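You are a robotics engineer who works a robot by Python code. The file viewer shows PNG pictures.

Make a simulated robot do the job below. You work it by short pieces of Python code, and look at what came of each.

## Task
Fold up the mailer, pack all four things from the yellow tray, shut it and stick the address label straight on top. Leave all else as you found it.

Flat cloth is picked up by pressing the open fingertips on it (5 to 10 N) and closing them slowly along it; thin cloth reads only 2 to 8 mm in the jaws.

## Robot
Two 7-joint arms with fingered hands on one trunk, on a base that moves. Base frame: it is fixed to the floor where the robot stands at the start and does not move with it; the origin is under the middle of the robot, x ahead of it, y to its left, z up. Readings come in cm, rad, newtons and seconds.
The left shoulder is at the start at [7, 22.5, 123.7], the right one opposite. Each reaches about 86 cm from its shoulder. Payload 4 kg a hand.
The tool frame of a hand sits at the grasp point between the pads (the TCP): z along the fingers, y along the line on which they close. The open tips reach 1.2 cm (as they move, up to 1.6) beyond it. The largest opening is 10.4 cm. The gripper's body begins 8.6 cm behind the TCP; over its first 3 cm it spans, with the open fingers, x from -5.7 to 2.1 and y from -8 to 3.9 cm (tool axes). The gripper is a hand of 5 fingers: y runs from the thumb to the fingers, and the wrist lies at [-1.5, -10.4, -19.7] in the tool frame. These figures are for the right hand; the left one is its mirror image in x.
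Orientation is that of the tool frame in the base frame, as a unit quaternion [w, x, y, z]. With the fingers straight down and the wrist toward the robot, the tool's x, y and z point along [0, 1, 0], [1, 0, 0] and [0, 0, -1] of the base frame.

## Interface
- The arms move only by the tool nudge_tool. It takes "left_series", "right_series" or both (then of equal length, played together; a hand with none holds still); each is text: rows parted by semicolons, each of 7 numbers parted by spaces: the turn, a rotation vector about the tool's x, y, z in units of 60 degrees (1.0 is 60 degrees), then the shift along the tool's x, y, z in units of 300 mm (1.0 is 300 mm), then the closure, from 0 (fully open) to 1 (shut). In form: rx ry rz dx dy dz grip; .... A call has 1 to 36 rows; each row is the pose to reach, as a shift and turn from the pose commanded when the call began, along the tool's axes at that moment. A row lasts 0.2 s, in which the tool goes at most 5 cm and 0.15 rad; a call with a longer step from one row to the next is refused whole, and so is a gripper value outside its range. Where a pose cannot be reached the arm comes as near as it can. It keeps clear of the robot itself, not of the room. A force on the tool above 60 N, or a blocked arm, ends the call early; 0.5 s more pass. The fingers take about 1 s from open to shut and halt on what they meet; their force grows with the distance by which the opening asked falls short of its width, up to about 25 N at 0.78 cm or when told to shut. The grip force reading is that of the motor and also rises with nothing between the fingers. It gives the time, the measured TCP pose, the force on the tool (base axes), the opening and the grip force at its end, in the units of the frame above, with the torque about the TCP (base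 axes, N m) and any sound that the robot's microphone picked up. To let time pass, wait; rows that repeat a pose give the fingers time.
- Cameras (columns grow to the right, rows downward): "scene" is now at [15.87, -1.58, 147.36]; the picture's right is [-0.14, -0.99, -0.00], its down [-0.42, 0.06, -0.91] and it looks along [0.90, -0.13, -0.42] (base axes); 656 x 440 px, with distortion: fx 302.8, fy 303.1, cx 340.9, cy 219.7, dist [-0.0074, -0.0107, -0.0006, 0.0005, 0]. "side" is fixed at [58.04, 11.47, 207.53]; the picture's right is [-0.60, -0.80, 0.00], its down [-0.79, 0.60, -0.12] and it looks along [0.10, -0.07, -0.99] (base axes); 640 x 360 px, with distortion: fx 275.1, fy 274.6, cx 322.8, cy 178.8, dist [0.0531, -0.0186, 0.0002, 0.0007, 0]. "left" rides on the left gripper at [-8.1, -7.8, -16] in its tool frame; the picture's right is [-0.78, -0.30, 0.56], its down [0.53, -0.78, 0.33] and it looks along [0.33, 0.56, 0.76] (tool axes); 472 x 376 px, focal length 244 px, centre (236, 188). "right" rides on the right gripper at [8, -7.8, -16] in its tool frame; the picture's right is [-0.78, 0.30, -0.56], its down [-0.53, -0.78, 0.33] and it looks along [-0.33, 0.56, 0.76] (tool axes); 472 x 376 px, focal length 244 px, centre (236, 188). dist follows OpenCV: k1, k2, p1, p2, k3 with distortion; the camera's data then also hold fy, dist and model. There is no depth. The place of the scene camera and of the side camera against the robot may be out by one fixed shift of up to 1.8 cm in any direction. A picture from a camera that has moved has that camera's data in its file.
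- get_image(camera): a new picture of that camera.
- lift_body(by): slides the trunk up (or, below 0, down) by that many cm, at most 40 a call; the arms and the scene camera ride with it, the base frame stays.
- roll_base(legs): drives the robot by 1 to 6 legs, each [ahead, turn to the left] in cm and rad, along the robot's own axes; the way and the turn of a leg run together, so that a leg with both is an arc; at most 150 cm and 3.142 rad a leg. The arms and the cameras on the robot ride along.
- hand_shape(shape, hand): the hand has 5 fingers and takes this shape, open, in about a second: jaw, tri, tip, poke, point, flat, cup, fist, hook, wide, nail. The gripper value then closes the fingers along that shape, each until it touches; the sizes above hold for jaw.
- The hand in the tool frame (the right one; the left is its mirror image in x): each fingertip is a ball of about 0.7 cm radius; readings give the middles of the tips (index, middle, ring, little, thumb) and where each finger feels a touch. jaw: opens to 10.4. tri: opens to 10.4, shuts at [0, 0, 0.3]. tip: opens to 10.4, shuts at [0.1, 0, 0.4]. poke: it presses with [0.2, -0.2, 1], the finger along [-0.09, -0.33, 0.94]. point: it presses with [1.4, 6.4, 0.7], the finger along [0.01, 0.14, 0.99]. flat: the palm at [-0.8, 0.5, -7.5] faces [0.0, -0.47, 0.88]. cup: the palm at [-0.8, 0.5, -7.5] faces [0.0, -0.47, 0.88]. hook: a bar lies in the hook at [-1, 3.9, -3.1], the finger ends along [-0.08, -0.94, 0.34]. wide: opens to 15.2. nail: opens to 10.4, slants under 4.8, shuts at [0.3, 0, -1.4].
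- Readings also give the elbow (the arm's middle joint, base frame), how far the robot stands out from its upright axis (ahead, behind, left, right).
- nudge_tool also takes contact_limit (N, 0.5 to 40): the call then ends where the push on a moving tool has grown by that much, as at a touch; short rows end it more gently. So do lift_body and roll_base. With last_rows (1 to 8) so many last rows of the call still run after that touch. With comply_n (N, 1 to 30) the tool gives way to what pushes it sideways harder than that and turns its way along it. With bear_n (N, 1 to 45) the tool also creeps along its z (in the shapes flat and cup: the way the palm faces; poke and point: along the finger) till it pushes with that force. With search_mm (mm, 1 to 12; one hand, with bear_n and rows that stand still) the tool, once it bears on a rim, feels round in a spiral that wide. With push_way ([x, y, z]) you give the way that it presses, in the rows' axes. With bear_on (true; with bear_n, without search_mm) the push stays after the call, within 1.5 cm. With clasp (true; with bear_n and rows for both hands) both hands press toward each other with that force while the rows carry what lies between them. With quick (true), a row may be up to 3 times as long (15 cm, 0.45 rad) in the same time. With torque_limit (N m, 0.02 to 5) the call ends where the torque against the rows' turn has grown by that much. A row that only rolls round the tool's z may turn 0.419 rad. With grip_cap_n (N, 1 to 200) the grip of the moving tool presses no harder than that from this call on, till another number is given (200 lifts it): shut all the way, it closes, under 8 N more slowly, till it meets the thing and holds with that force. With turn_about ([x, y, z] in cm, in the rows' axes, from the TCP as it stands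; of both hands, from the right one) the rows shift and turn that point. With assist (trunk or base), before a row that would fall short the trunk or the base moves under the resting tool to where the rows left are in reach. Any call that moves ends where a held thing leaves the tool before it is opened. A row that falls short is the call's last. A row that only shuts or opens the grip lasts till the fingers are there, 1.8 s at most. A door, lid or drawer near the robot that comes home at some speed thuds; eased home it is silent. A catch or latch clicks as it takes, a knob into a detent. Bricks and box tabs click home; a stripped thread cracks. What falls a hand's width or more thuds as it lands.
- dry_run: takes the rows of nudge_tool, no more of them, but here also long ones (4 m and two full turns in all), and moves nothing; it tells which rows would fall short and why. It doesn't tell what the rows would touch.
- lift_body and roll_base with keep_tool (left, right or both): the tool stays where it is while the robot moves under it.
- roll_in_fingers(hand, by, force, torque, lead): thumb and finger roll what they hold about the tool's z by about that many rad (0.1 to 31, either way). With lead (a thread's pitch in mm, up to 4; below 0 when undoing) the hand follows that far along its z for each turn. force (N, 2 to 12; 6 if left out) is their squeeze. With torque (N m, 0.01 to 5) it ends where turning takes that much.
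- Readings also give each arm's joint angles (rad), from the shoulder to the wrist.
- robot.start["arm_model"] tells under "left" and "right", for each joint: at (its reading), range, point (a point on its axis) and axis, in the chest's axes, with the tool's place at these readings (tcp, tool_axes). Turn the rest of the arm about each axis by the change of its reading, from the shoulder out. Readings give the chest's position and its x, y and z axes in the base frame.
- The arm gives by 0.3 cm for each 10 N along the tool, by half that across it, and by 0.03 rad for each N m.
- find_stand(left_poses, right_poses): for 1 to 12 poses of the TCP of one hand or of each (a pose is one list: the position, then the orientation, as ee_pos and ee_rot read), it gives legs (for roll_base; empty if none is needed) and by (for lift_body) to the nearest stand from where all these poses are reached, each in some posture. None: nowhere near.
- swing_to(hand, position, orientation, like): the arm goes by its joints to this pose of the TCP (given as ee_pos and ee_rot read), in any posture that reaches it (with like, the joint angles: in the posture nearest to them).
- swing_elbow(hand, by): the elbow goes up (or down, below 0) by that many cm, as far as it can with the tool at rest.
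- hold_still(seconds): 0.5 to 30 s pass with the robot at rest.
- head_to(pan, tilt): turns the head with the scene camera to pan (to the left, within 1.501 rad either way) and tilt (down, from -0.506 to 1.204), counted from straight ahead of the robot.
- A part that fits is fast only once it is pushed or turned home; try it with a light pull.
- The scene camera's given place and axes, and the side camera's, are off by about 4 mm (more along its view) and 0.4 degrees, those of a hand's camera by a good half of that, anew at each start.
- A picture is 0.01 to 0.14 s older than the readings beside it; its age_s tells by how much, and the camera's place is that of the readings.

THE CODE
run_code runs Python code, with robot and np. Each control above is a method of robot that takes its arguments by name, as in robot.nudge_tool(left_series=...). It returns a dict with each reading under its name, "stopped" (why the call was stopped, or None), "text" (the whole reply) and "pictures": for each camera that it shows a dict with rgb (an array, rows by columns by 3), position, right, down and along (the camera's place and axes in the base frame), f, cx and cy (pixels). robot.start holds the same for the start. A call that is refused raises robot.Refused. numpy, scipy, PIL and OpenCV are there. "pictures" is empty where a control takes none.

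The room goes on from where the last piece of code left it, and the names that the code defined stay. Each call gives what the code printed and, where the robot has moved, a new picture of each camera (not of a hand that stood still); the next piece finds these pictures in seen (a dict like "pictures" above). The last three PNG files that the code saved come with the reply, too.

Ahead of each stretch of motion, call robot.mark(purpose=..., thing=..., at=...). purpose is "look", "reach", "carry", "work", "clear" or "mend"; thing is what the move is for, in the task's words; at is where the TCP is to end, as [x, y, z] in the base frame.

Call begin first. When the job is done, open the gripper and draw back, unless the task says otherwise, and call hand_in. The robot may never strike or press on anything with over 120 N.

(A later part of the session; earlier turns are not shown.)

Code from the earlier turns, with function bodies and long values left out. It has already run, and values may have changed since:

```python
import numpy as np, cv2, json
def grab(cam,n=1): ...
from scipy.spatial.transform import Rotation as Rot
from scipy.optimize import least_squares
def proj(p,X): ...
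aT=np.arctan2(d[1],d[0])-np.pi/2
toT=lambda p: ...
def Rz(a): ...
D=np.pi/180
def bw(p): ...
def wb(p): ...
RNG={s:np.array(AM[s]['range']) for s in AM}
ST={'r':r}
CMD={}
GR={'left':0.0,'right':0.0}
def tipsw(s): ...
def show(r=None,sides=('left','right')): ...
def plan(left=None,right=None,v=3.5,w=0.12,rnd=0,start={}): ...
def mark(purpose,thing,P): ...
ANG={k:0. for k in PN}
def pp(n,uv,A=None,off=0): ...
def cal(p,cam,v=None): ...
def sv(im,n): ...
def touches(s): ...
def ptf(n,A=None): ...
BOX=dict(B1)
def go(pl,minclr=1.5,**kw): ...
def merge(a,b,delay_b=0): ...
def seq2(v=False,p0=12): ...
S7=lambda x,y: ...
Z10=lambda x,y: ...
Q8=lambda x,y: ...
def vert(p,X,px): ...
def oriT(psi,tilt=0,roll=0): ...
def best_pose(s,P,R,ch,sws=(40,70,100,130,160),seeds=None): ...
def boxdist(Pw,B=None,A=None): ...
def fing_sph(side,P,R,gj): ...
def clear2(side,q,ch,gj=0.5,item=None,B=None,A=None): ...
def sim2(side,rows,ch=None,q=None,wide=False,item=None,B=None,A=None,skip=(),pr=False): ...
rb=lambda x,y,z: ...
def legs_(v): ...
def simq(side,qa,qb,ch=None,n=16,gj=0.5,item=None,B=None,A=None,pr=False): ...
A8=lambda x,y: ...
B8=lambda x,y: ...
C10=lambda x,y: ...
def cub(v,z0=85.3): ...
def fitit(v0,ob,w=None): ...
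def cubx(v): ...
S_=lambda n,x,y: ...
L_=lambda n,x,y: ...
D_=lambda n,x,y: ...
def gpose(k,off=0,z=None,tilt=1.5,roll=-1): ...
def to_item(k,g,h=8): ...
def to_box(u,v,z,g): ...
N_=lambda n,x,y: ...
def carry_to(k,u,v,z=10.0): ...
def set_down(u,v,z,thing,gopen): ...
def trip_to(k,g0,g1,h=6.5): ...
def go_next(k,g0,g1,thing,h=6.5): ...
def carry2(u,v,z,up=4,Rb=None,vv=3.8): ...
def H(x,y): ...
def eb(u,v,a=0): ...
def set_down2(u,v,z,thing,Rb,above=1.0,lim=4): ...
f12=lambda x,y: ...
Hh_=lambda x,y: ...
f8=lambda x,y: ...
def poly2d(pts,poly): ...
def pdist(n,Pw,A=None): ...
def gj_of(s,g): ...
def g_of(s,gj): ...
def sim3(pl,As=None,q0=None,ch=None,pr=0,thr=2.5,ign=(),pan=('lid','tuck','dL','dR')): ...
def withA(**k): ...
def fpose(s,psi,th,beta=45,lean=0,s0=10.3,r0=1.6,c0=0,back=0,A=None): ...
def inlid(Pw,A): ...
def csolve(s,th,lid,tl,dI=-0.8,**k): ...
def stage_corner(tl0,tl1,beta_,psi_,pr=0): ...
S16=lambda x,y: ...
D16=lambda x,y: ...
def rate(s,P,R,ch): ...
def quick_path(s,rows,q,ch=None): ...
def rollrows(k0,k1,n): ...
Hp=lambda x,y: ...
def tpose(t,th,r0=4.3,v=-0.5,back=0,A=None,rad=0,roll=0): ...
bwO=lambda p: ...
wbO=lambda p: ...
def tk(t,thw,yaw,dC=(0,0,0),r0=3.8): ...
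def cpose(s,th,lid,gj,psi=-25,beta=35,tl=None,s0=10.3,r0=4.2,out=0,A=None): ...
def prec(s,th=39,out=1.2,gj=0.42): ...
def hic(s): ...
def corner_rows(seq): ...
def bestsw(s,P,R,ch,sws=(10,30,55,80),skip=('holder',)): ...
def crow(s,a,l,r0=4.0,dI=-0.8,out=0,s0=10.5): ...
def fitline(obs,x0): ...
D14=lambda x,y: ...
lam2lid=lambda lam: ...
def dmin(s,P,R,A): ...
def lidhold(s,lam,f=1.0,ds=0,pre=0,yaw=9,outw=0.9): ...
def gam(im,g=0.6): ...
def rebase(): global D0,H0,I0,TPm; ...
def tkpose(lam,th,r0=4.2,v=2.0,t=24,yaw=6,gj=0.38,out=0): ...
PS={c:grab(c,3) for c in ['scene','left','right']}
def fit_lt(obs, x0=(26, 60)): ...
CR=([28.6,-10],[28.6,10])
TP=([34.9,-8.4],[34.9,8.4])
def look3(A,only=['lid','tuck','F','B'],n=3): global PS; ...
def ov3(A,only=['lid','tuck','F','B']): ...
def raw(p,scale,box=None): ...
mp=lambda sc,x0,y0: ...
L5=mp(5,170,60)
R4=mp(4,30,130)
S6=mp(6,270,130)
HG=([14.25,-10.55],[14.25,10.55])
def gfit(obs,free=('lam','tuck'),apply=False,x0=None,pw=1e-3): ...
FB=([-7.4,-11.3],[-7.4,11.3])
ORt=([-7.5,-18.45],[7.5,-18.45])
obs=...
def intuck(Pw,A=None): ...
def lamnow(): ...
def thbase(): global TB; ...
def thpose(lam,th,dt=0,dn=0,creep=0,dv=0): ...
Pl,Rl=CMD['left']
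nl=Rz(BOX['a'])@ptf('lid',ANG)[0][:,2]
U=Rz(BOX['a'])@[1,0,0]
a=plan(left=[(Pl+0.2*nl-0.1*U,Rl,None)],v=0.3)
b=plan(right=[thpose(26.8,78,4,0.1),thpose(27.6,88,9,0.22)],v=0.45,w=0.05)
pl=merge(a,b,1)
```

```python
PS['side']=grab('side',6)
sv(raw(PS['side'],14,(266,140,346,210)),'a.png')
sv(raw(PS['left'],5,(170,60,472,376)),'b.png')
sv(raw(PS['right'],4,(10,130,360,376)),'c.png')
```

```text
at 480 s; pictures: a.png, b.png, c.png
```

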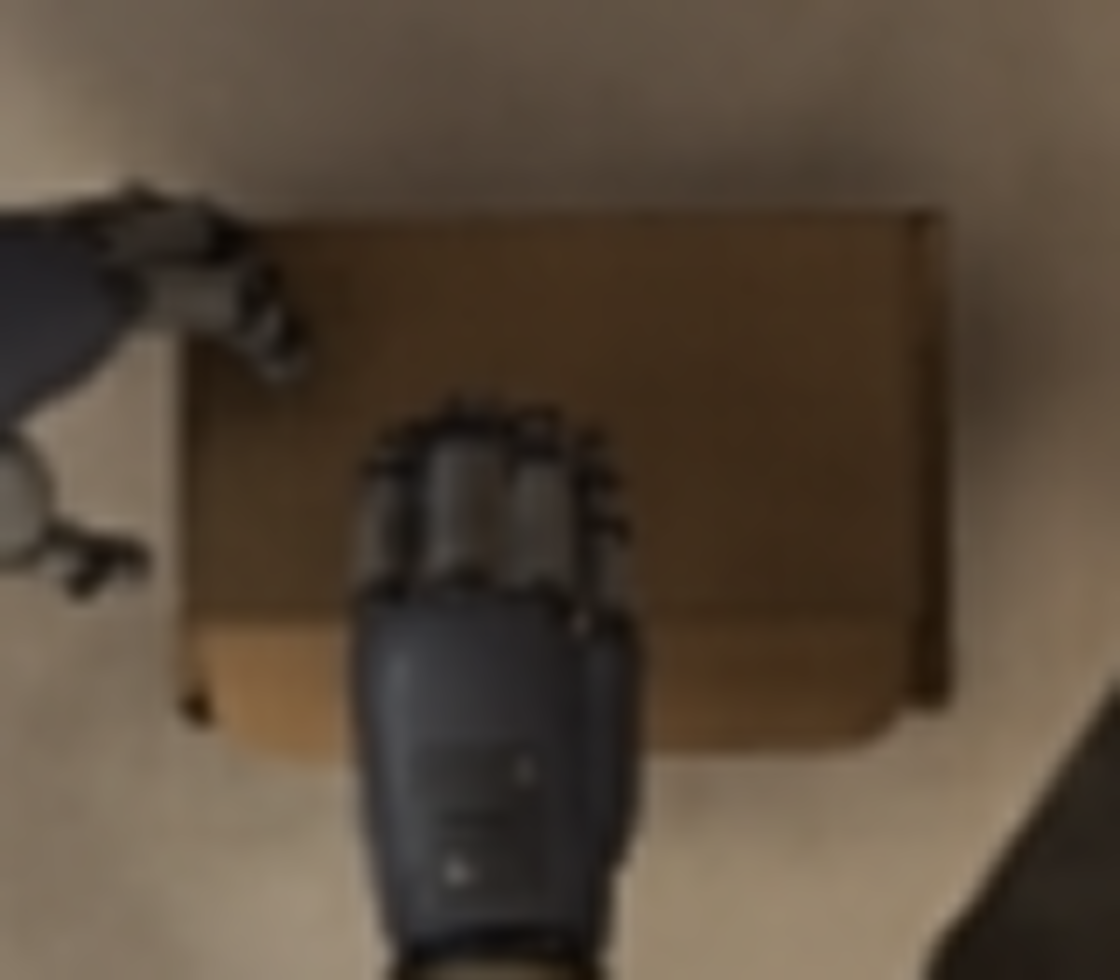

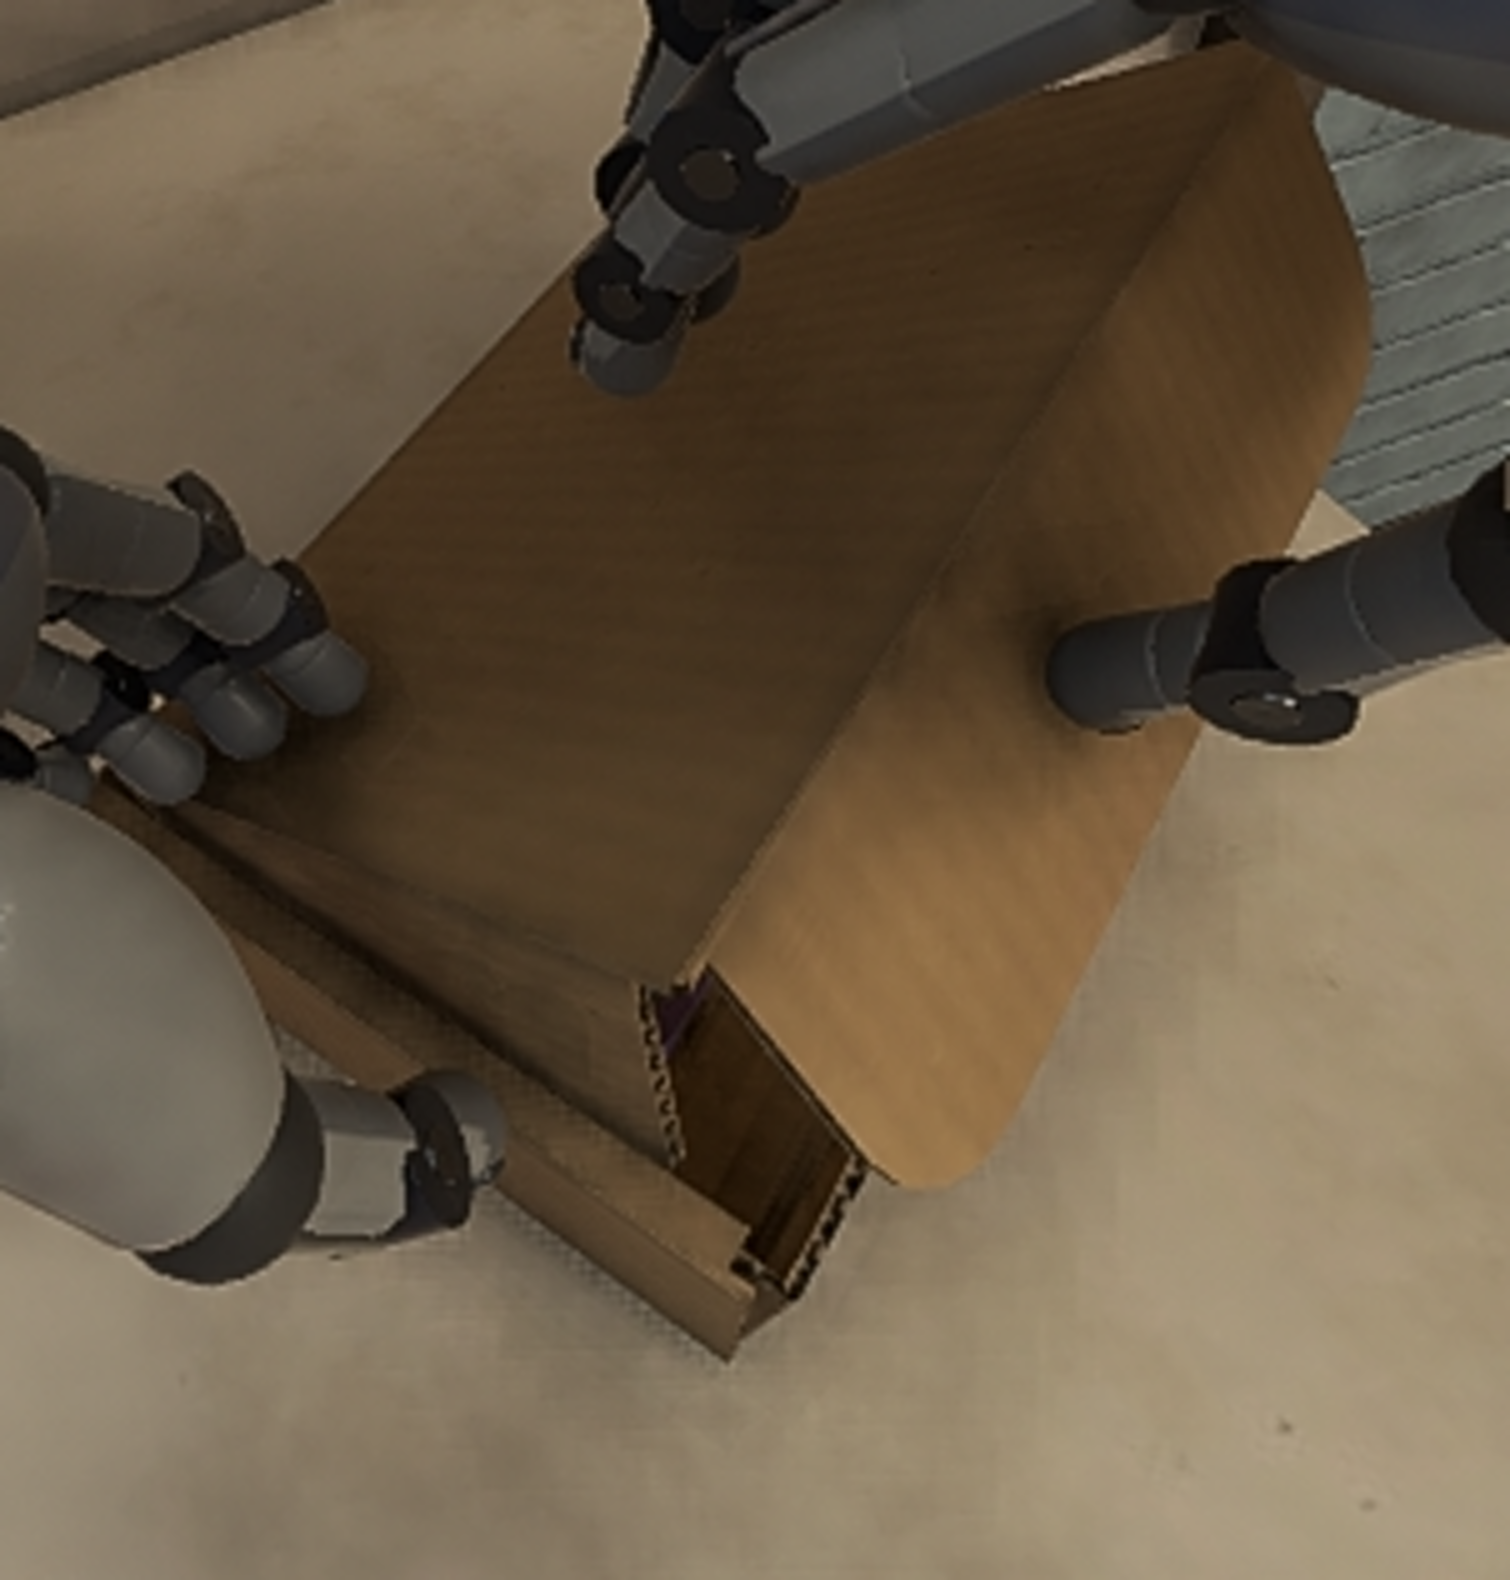

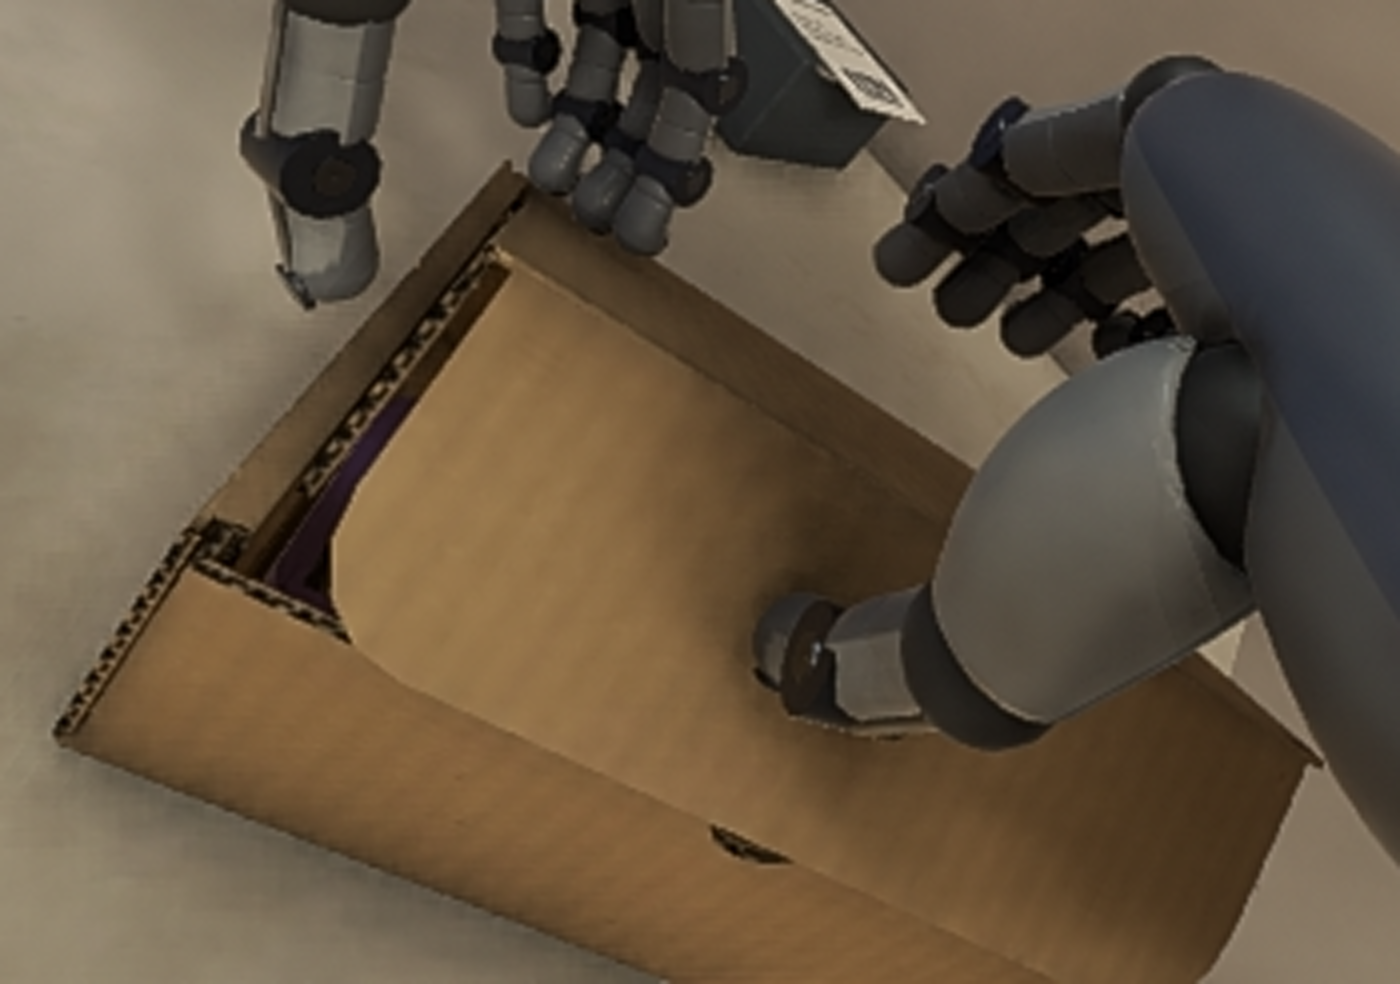

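```python
R4=mp(4,10,130)
obs=[('side','lid',HG,D14(300,220)),('side','lid',HG,D14(850,211)),('side','lid',CR,D14(260,621)),('side','lid',CR,D14(760,615)),
     ('side','tuck',TP,D14(310,762)),('side','tuck',TP,D14(750,753)),('side','oR',ORt,D14(950,400)),('side','oR',ORt,D14(952,650)),
     ('scene','oR',[7.5,-18.45],S6(810,579)),('scene','lid',CR,S6(600,697)),('scene','lid',CR,S6(280,592)),
     ('left','lid',CR,L5(800,795)),('left','lid',CR,L5(1000,485)),('left','lid',CR,L5(1170,205)),('left','tuck',TP,L5(1060,1020)),('left','tuck',TP,L5(1180,778)),('left','tuck',TP,L5(1330,460)),
     ('left','lid',HG,L5(450,400)),('left','oL',[-7.5,11.5],L5(730,1360)),('left','F',[-14.2,11.3],L5(794,1297)),('left','tuck',[28.6,10],L5(708,965)),
     ('right','lid',CR,R4(620,327)),('right','lid',CR,R4(860,475)),('right','tuck',TP,R4(550,750)),('right','tuck',TP,R4(900,912)),('right','lid',HG,R4(850,388)),
     ('right','oL',[-7.5,11.5],R4(57,738)),('right','F',FB,R4(300,842)),('right','F',FB,R4(640,970)),('right','F',[-14.2,11.3],R4(194,565)),('right','oL',[7.5,18.45],R4(508,162)),('right','lid',[28.7,-10.55],R4(1322,765))]
x=gfit(obs,('lam','tuck','F'),x0=[26,82,86])
x=gfit(obs,x0=[26,82],apply=True)
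print('thumb in tuck',intuck(tipsw('right')[4]),'tip',pp('tuck',[34.9,0]),inlid(tipsw('left'),ANG).round(2))
r=robot.hold_still if 0 else None
print(ST['r']['right_contact_force'],ST['r']['left_contact_force'])
for lam in (26,27,28,29):
    print(lam,[(th,pp('tuck',[34.9,0],withA(lid=lam2lid(lam),tuck=th))[0][[0,2]].round(2).tolist()) for th in (90,95,100,105)])
```

```text
du dv yaw [0.14 0.03 1.26] {'lam': np.float64(25.4), 'tuck': np.float64(81.6), 'F': np.float64(86.1)} res [-0.4 -0.4 -0.3 -0.6 -0.4 -0.3  0.8  0.4 -0.1 -0.5 -0.7 -0.4 -0.2 -0.3  0.4 -0.1 -0.3  0.1 -0.7  0.3  0.1  0.4 -0.   0.2 -0.4 -0.1  0.   1.1  0.7 -0.7 -0.7  0.4 -0.2
  0.4 -0.1 -0.5  0.8 -0.3  0.9  0.4]
du dv yaw [0.16 0.01 1.2 ] {'lam': np.float64(25.3), 'tuck': np.float64(81.4)} res [-0.5 -0.5 -0.4 -0.6 -0.4 -0.3  0.8  0.4  0.  -0.5 -0.6 -0.4 -0.3 -0.4  0.4 -0.2 -0.3  0.2 -0.7  0.2  0.   0.8  0.3  0.1 -0.4 -0.1  0.1  1.1  0.8 -0.7 -0.5  0.2 -0.4
  0.3 -0.4 -0.1  0.9 -0.3  0.9  0.5]
T [ 74.5 -17.   85. ] alpha -55.2
thumb in tuck [ 2.47  2.44 -0.68] tip [[-9.16  0.    7.85]] [[ 5.89 -2.52 -1.22]
 [ 4.58 -1.38 -1.09]
 [ 3.75  0.01 -1.28]
 [ 2.91  1.38 -2.09]
 [10.85  2.11  2.09]]
[-6.4, 2.6, 2.5] [4.2, -1.8, 4.4]
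26 [(90, [-8.33, 7.58]), (95, [-7.83, 7.36]), (100, [-7.31, 7.18]), (105, [-6.77, 7.06])]
27 [(90, [-8.32, 7.85]), (95, [-7.82, 7.62]), (100, [-7.3, 7.44]), (105, [-6.77, 7.3])]
28 [(90, [-8.3, 8.12]), (95, [-7.8, 7.89]), (100, [-7.29, 7.69]), (105, [-6.76, 7.55])]
29 [(90, [-8.28, 8.4]), (95, [-7.78, 8.15]), (100, [-7.27, 7.95]), (105, [-6.75, 7.79])]
at 480 s; pictures: none, as the robot has not moved
```

```python
thbase()
Pl,Rl=CMD['left']; Rlid=Rz(BOX['a'])@ptf('lid',ANG)[0]; nl=Rlid[:,2]; tl=Rlid[:,0]
print((nl@Rz(BOX['a'])).round(2),(tl@Rz(BOX['a'])).round(2))
b=plan(right=[thpose(26.2,89,0,0.1),thpose(26.8,97,0,0.22),thpose(26.8,104,0,0.3)],v=0.35,w=0.05); n=len(b['right'])
a={'left':[(Pl+0.06*nl*min(1,(i+1)/2)+0.2*tl*min(1,(i+1)/3),Rl,GR['left']) for i in range(n)]}
pl={**a,**b}; print(n,[wb(x[0]).round(2).tolist() for x in b['right']],wb(CMD['right'][0]))
mark('work','tuck flap of the mailer',pl['right'][-1][0])
r=go(pl,1.0)
print(touches('right'),touches('left'))
look3(withA(tuck=100,lid=lam2lid(26)),['lid','tuck','F','B','oL'])
```

```text
[ 2.37  2.51 -0.37] 25.270003124233185 81.37866914521372
[-0.43  0.   -0.9 ] [-0.9   0.    0.43]
6 [[-3.89, 2.61, 13.85], [-3.66, 2.61, 13.88], [-3.38, 2.61, 13.9], [-3.11, 2.61, 13.92], [-2.87, 2.61, 13.9], [-2.75, 2.61, 13.89]] [-4.01  2.61 13.83]
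 pred left 6 rows clr (5.4, 'board', 5) jm (0.58, 4, 0) ikerr 0.000 sw 66
 pred right 6 rows clr (6.6, 'board', 0) jm (0.37, 2, 5) ikerr 0.000 sw 50
 dry: every row is in reach
t 482.0 stopped: None chest z 144.34
   left_touch : [None, [1.54, 3.34, 1.28], None, None, None]
   right_touch : [None, None, None, None, [0.64, -3.74, 1.22]]
   left joints allow a turn about the tool's z of : [0.175, -0.524]
   right joints allow a turn about the tool's z of : [0.349, -1.92]
  left box [-0.51 10.54 10.08] err [0.04 0.07 0.06] rot 0.006 F [1.39 1.15 2.1 ] w 5.79 gf 0.1 sw 65 clr 5.4 board q [ 0.85  0.37 -1.04  0.62  1.94 -0.98 -1.01]
  right box [-2.84  2.53 13.88] err [-0.09 -0.08 -0.01] rot 0.020 F [-1.56  0.09  1.2 ] w 5.85 gf 0.1 sw 49 clr 7.6 board q [ 0.64 -0.04 -1.47  1.19 -0.57 -1.44  1.73]
[None, None, None, None, ([0.64, -3.74, 1.22], [-5.38, 3.06, 10.85])] [None, ([1.54, 3.34, 1.28], [2.85, 9.27, 8.59]), None, None, None]
at 482 s; pictures: scene, right, left, side, a.png, b.png, c.png
```

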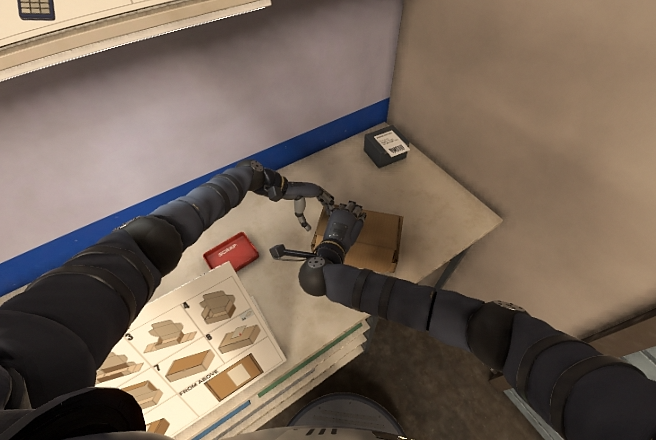

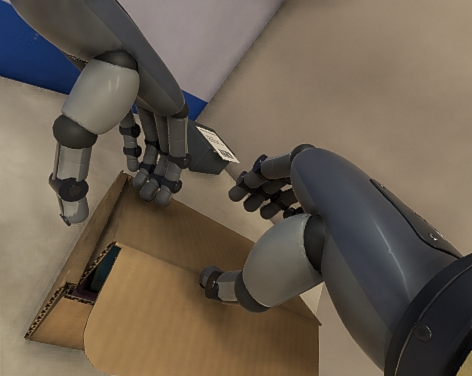

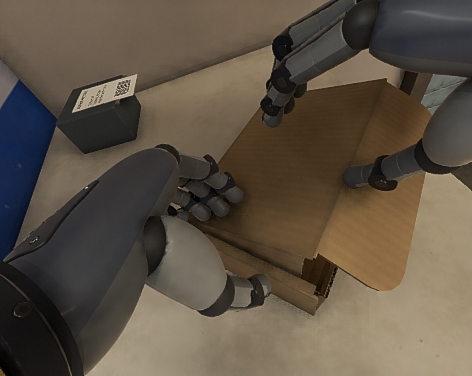

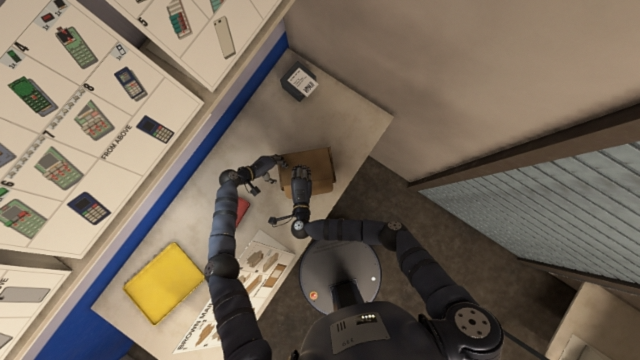

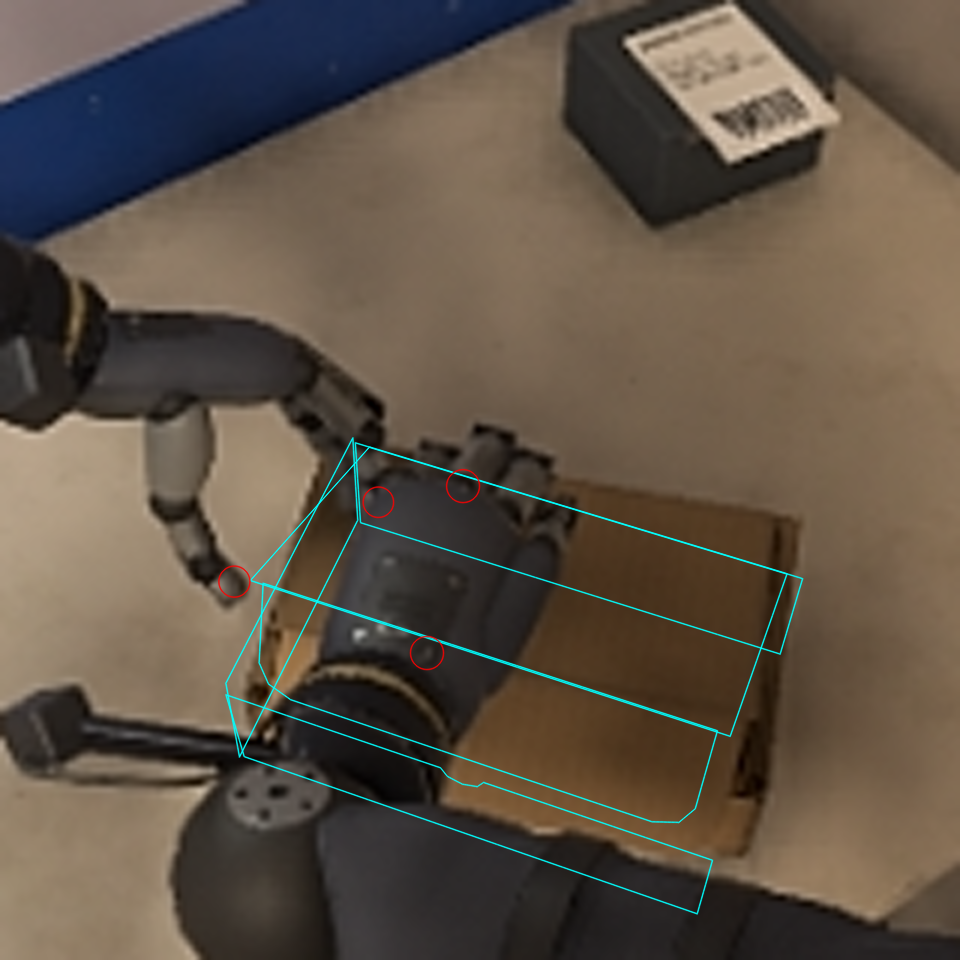

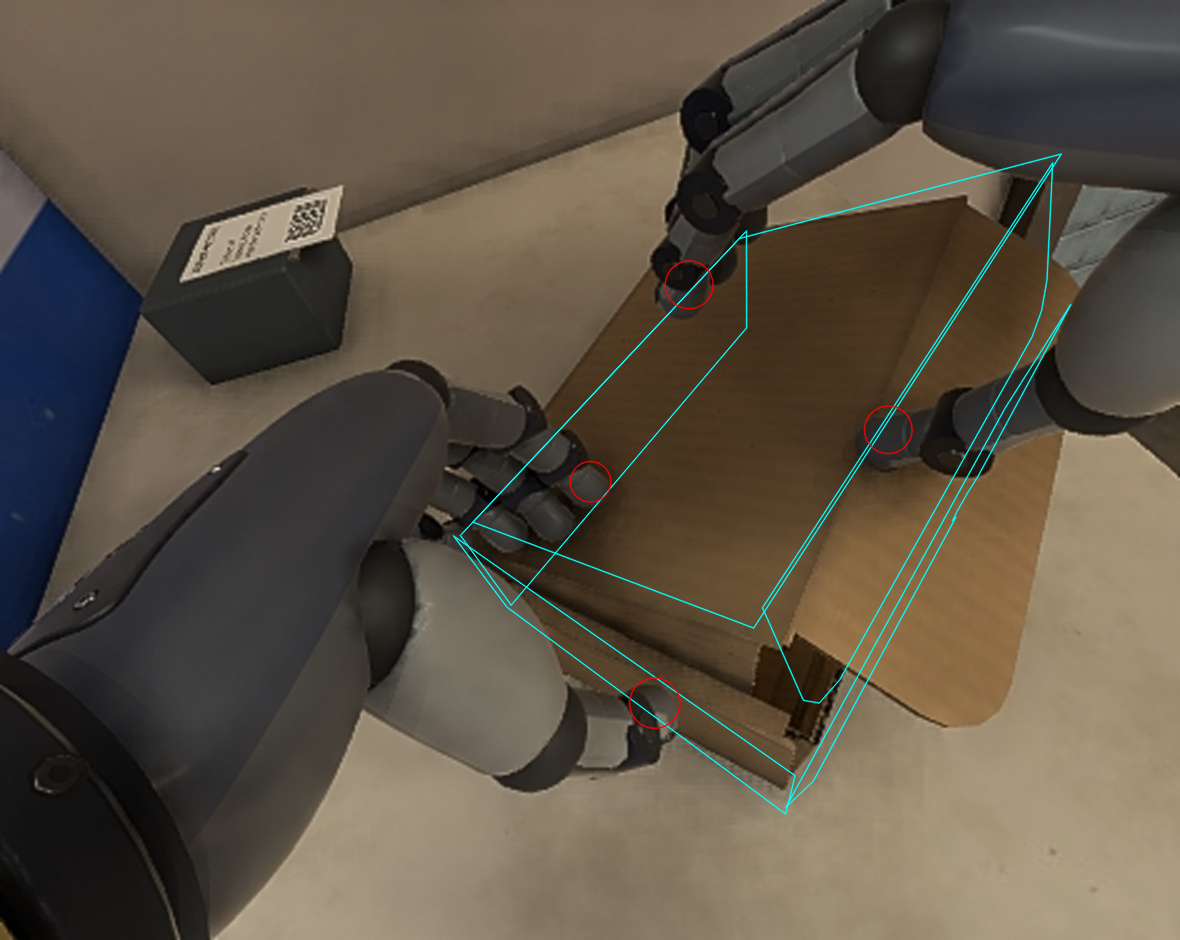

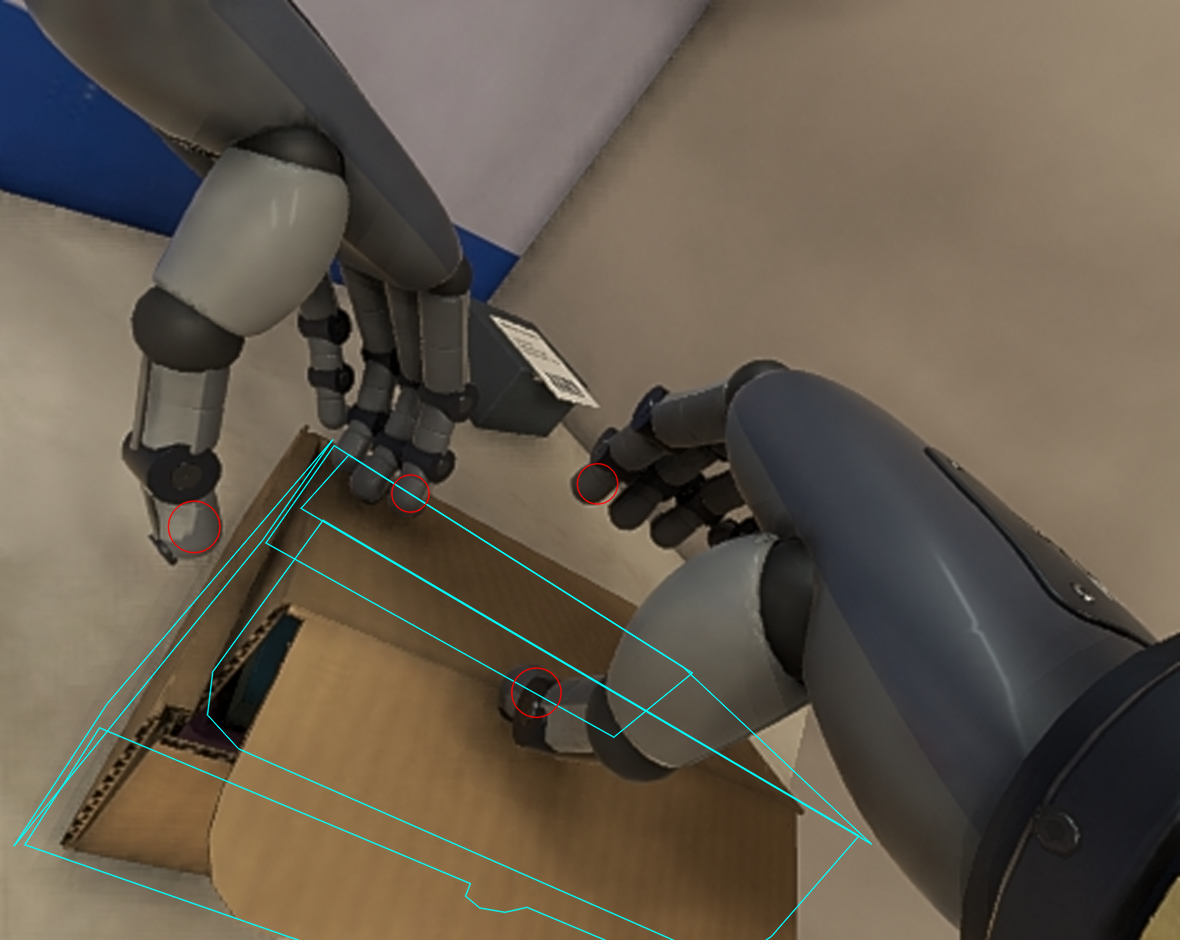

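```python
PS['side']=grab('side',6)
sv(raw(PS['side'],14,(266,135,346,205)),'a.png')
sv(raw(PS['left'],5,(170,60,472,340)),'b.png')
sv(raw(PS['right'],4,(10,130,360,376)),'c.png')
print(ST['r']['text'])
```

```text
clock: 482.0
left_ee_pos: [81.8, 16.8, 95.08]
left_ee_rot: [0.08, 0.964, 0.152, -0.205]
left_contact_force: [1.8, 0.1, 2.1]
left_wrist_torque: [-0.12, -0.06, 0.03]
left_grip_width: 5.79
left_gripper_force: 0.1
left_shape: jaw
left_fingertips: [[-0.54, 3.69, 0.43], [1.13, 3.39, 0.51], [2.73, 3.8, -0.1], [4.18, 3.98, -1.16], [-0.03, -3.84, 0.34]]
left_touch: [-, [1.54, 3.34, 1.28], -, -, -]
left_joint angles: [0.853, 0.367, -1.038, 0.623, 1.937, -0.979, -1.009]
left_elbow: [62.75, 45.33, 124.53]
right_ee_pos: [75.18, 11.72, 98.88]
right_ee_rot: [0.247, 0.85, 0.448, 0.123]
right_contact_force: [-1.2, 1.0, 1.2]
right_wrist_torque: [0.06, 0.05, 0.0]
right_grip_width: 5.85
right_gripper_force: 0.1
right_shape: wide
right_fingertips: [[0.6, 3.87, 0.37], [-1.11, 3.88, 0.39], [-2.68, 3.92, -0.03], [-4.29, 4.12, -1.17], [0.14, -3.36, 0.37]]
right_touch: [-, -, -, -, [0.64, -3.74, 1.22]]
right_joint angles: [0.642, -0.04, -1.468, 1.194, -0.572, -1.436, 1.731]
right_elbow: [38.68, -1.14, 118.15]
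left joints allow a turn about the tool's z of: [0.175, -0.524]
right joints allow a turn about the tool's z of: [0.349, -1.92]
trunk travel left (down, up): [-93.9, 0.1]
robot x, y, heading: [21.04, 26.88, -0.382]
stands out: [67.9, 27.0, 39.9, 30.8]
chest position: [21.28, 26.76, 144.34]
chest axes: [[0.9265, -0.3764, 0.0004], [0.3764, 0.9265, 0.0], [-0.0004, 0.0001, 1.0]]
head pan, tilt: [0.119, 0.949]
at 482 s; pictures: a.png, b.png, c.png
```

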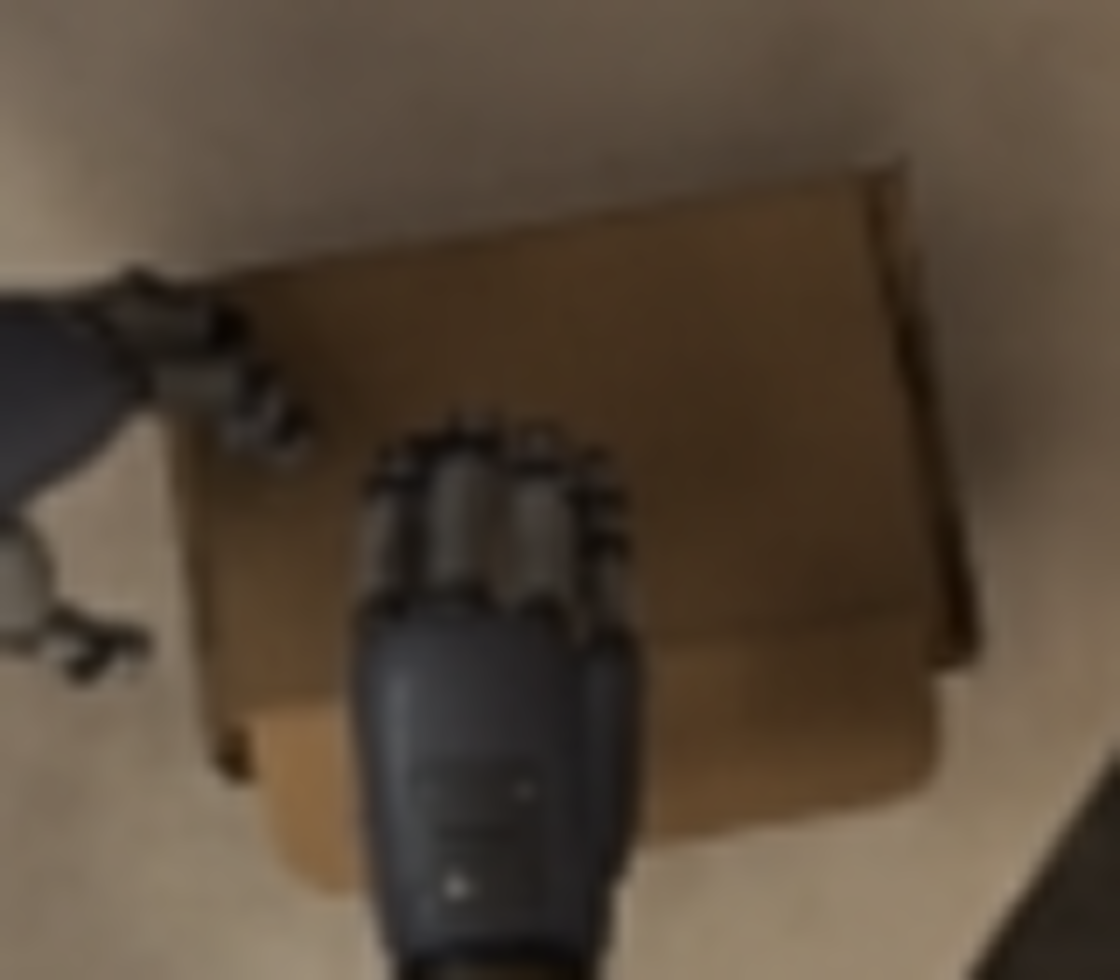

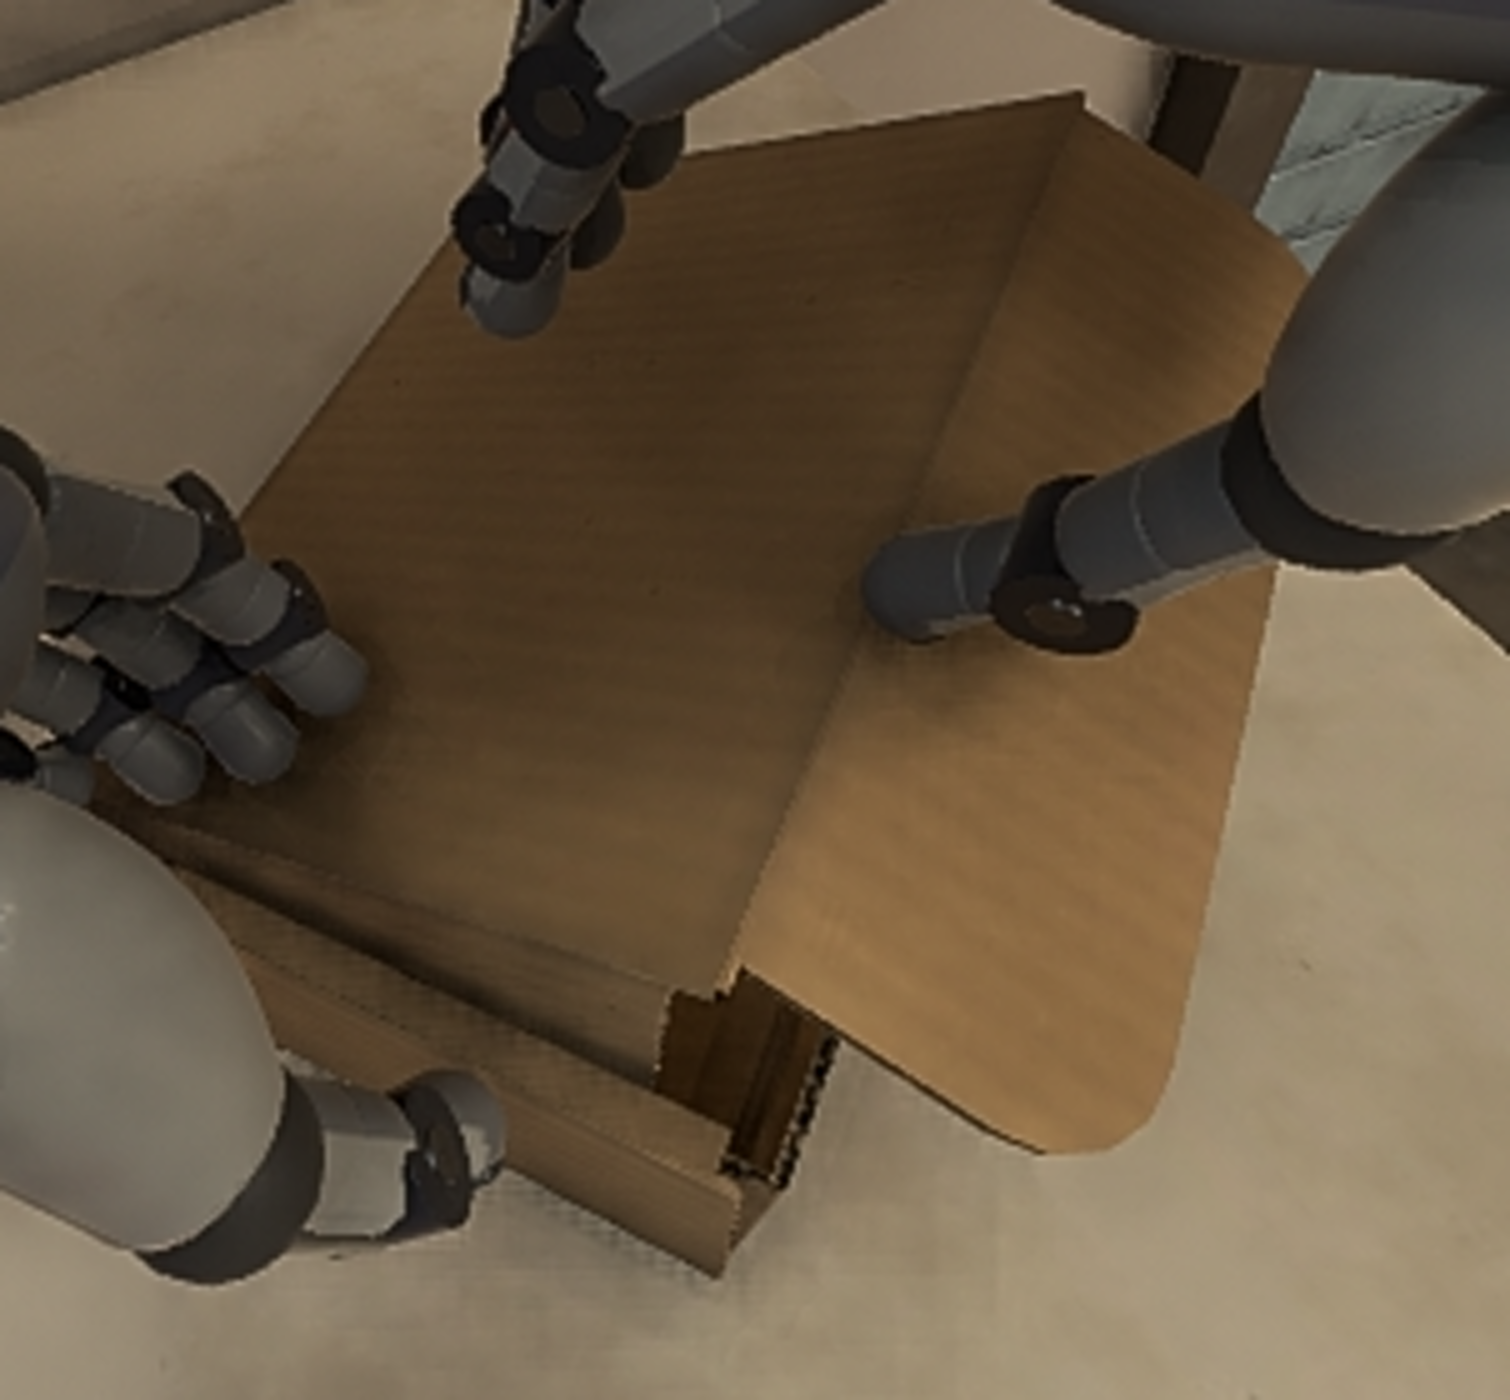

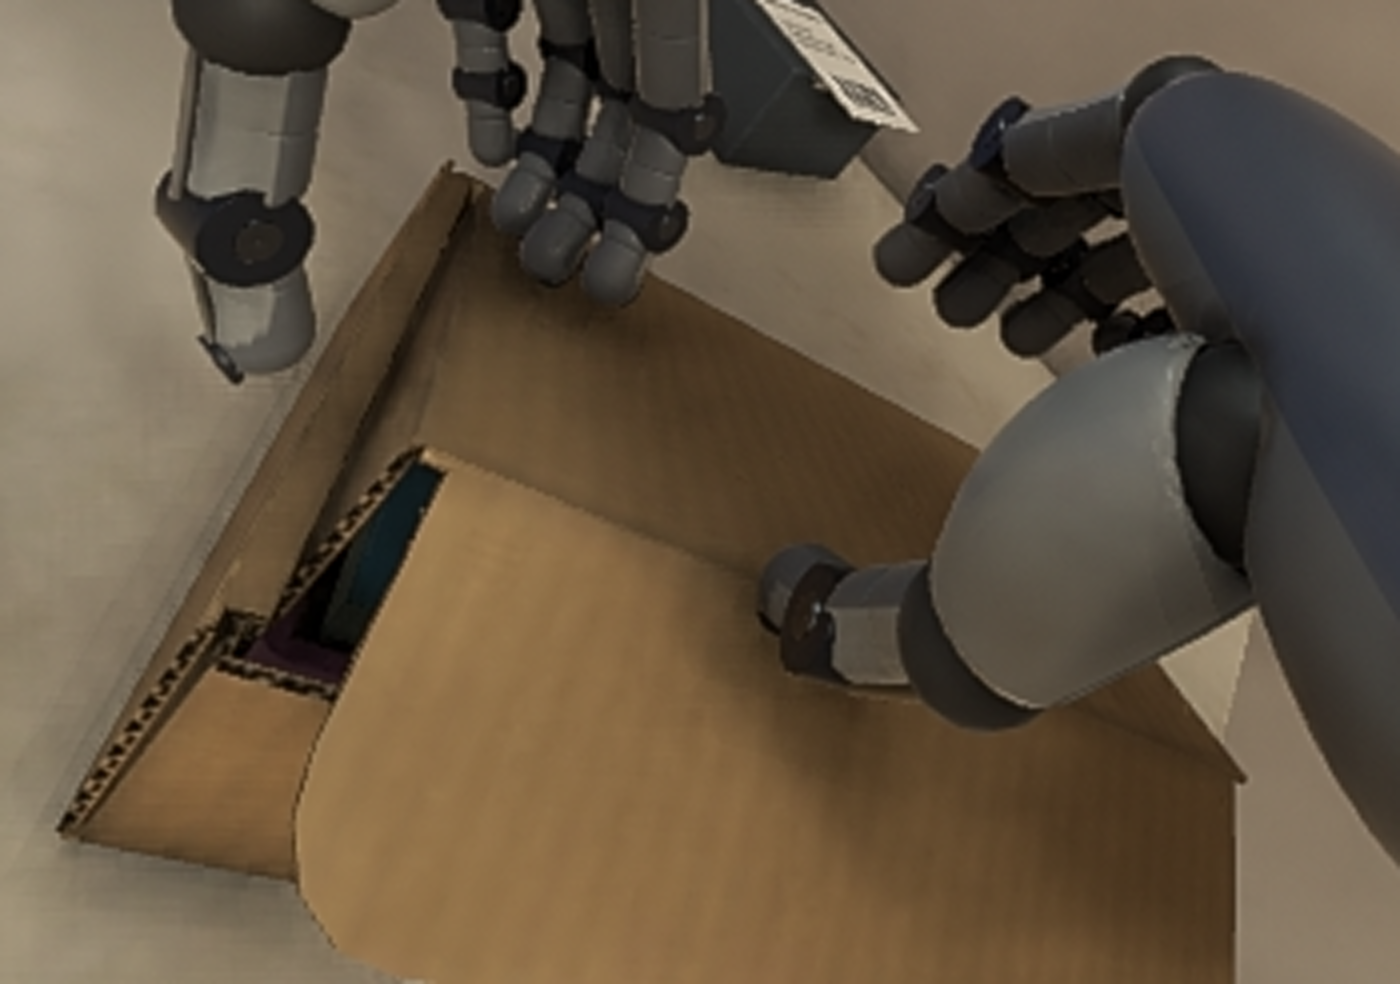

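```python
D14b=mp(14,266,135)
obs=[('side','lid',HG,D14b(300,258)),('side','lid',HG,D14b(800,180)),('side','lid',CR,D14b(290,708)),('side','lid',CR,D14b(760,625)),
     ('side','tuck',TP,D14b(340,895)),('side','tuck',TP,D14b(750,832)),('side','oR',ORt,D14b(930,320)),('side','oR',ORt,D14b(977,600)),
     ('scene','oR',[7.5,-18.45],S6(803,519)),('scene','lid',CR,S6(600,690)),
     ('left','lid',CR,L5(800,785)),('left','lid',CR,L5(940,440)),('left','lid',[28.7,-10.55],L5(1083,93)),('left','tuck',TP,L5(1190,1000)),('left','tuck',TP,L5(1265,620)),
     ('left','lid',HG,L5(350,368)),('left','oL',[-7.5,11.5],L5(720,1277)),('left','F',[-14.2,11.3],L5(783,1186)),('left','tuck',[28.6,10],L5(745,967)),
     ('right','lid',CR,R4(600,515)),('right','lid',CR,R4(1150,735)),('right','lid',HG,R4(850,378)),
     ('right','oL',[-7.5,11.5],R4(58,830)),('right','F',FB,R4(280,878)),('right','F',[-14.2,11.3],R4(220,665)),('right','oL',[7.5,18.45],R4(447,163)),('right','lid',[28.7,-10.55],R4(1246,780)),('right','tuck',[28.6,10],R4(445,470))]
x=gfit(obs,('lam','tuck','pitch'),x0=[18,48,0.5])
x=gfit(obs,x0=[18,48],apply=True)
print('thumb in tuck',intuck(tipsw('right')[4]),'tip',pp('tuck',[34.9,0]),inlid(tipsw('left'),ANG).round(2),inlid(tipsw('right'),ANG).round(2))
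show()
ov3(ANG,['lid','tuck','F','B','oL'])
```

```text
du dv yaw [1.95 0.11 8.33] {'lam': np.float64(15.0), 'tuck': np.float64(45.4), 'pitch': np.float64(0.0)} res [-0.1 -0.3 -0.8 -0.1 -0.4 -0.8  1.   0.9 -0.2 -1.4 -0.5  0.1  0.2  0.7 -0.1 -0.4  0.2 -0.1  0.9 -0.8  1.4 -0.8 -0.4 -1.2  0.7  0.7 -0.7 -0.2  0.4  0.  -1.1 -0.3  1.1
 -0.9  0.2  0.3 -0.1 -0.6]
du dv yaw [1.97 0.11 8.36] {'lam': np.float64(14.9), 'tuck': np.float64(44.7)} res [-0.1 -0.3 -0.8 -0.1 -0.3 -0.7  1.   0.9 -0.2 -1.5 -0.5  0.1  0.2  0.6 -0.  -0.1  0.4 -0.2  0.9 -0.8  1.4 -0.8 -0.4 -1.2  0.8  0.7 -0.7 -0.2  0.3 -0.  -1.1 -0.3  1.
 -0.9  0.1  0.3 -0.2 -0.5]
T [ 75.7 -18.5  85. ] alpha -46.8
thumb in tuck [-0.14  3.51 -1.22] tip [[-12.01   0.     7.52]] [[ 6.67 -2.87 -1.64]
 [ 5.65 -1.63 -1.09]
 [ 4.21 -0.67 -1.39]
 [ 3.04  0.52 -2.08]
 [11.42  2.59  0.48]] [[ 10.16  -7.25  -6.25]
 [ 10.33  -8.95  -6.22]
 [ 10.79 -10.48  -6.51]
 [ 11.67  -9.09  -7.4 ]
 [ 15.11  -7.04  -0.97]]
t 482.0 stopped: None chest z 144.34
   left_touch : [None, [1.54, 3.34, 1.28], None, None, None]
   right_touch : [None, None, None, None, [0.64, -3.74, 1.22]]
   left joints allow a turn about the tool's z of : [0.175, -0.524]
   right joints allow a turn about the tool's z of : [0.349, -1.92]
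  left box [-0.93 10.68 10.08] err [0.05 0.07 0.06] rot 0.006 F [1.54 0.93 2.1 ] w 5.79 gf 0.1 sw 65 clr 5.4 board q [ 0.85  0.37 -1.04  0.62  1.94 -0.98 -1.01]
  right box [-4.4   3.09 13.88] err [-0.1  -0.06 -0.01] rot 0.020 F [-1.53  0.32  1.2 ] w 5.85 gf 0.1 sw 49 clr 7.6 board q [ 0.64 -0.04 -1.47  1.19 -0.57 -1.44  1.73]
at 482 s; pictures: a.png, b.png, c.png
```

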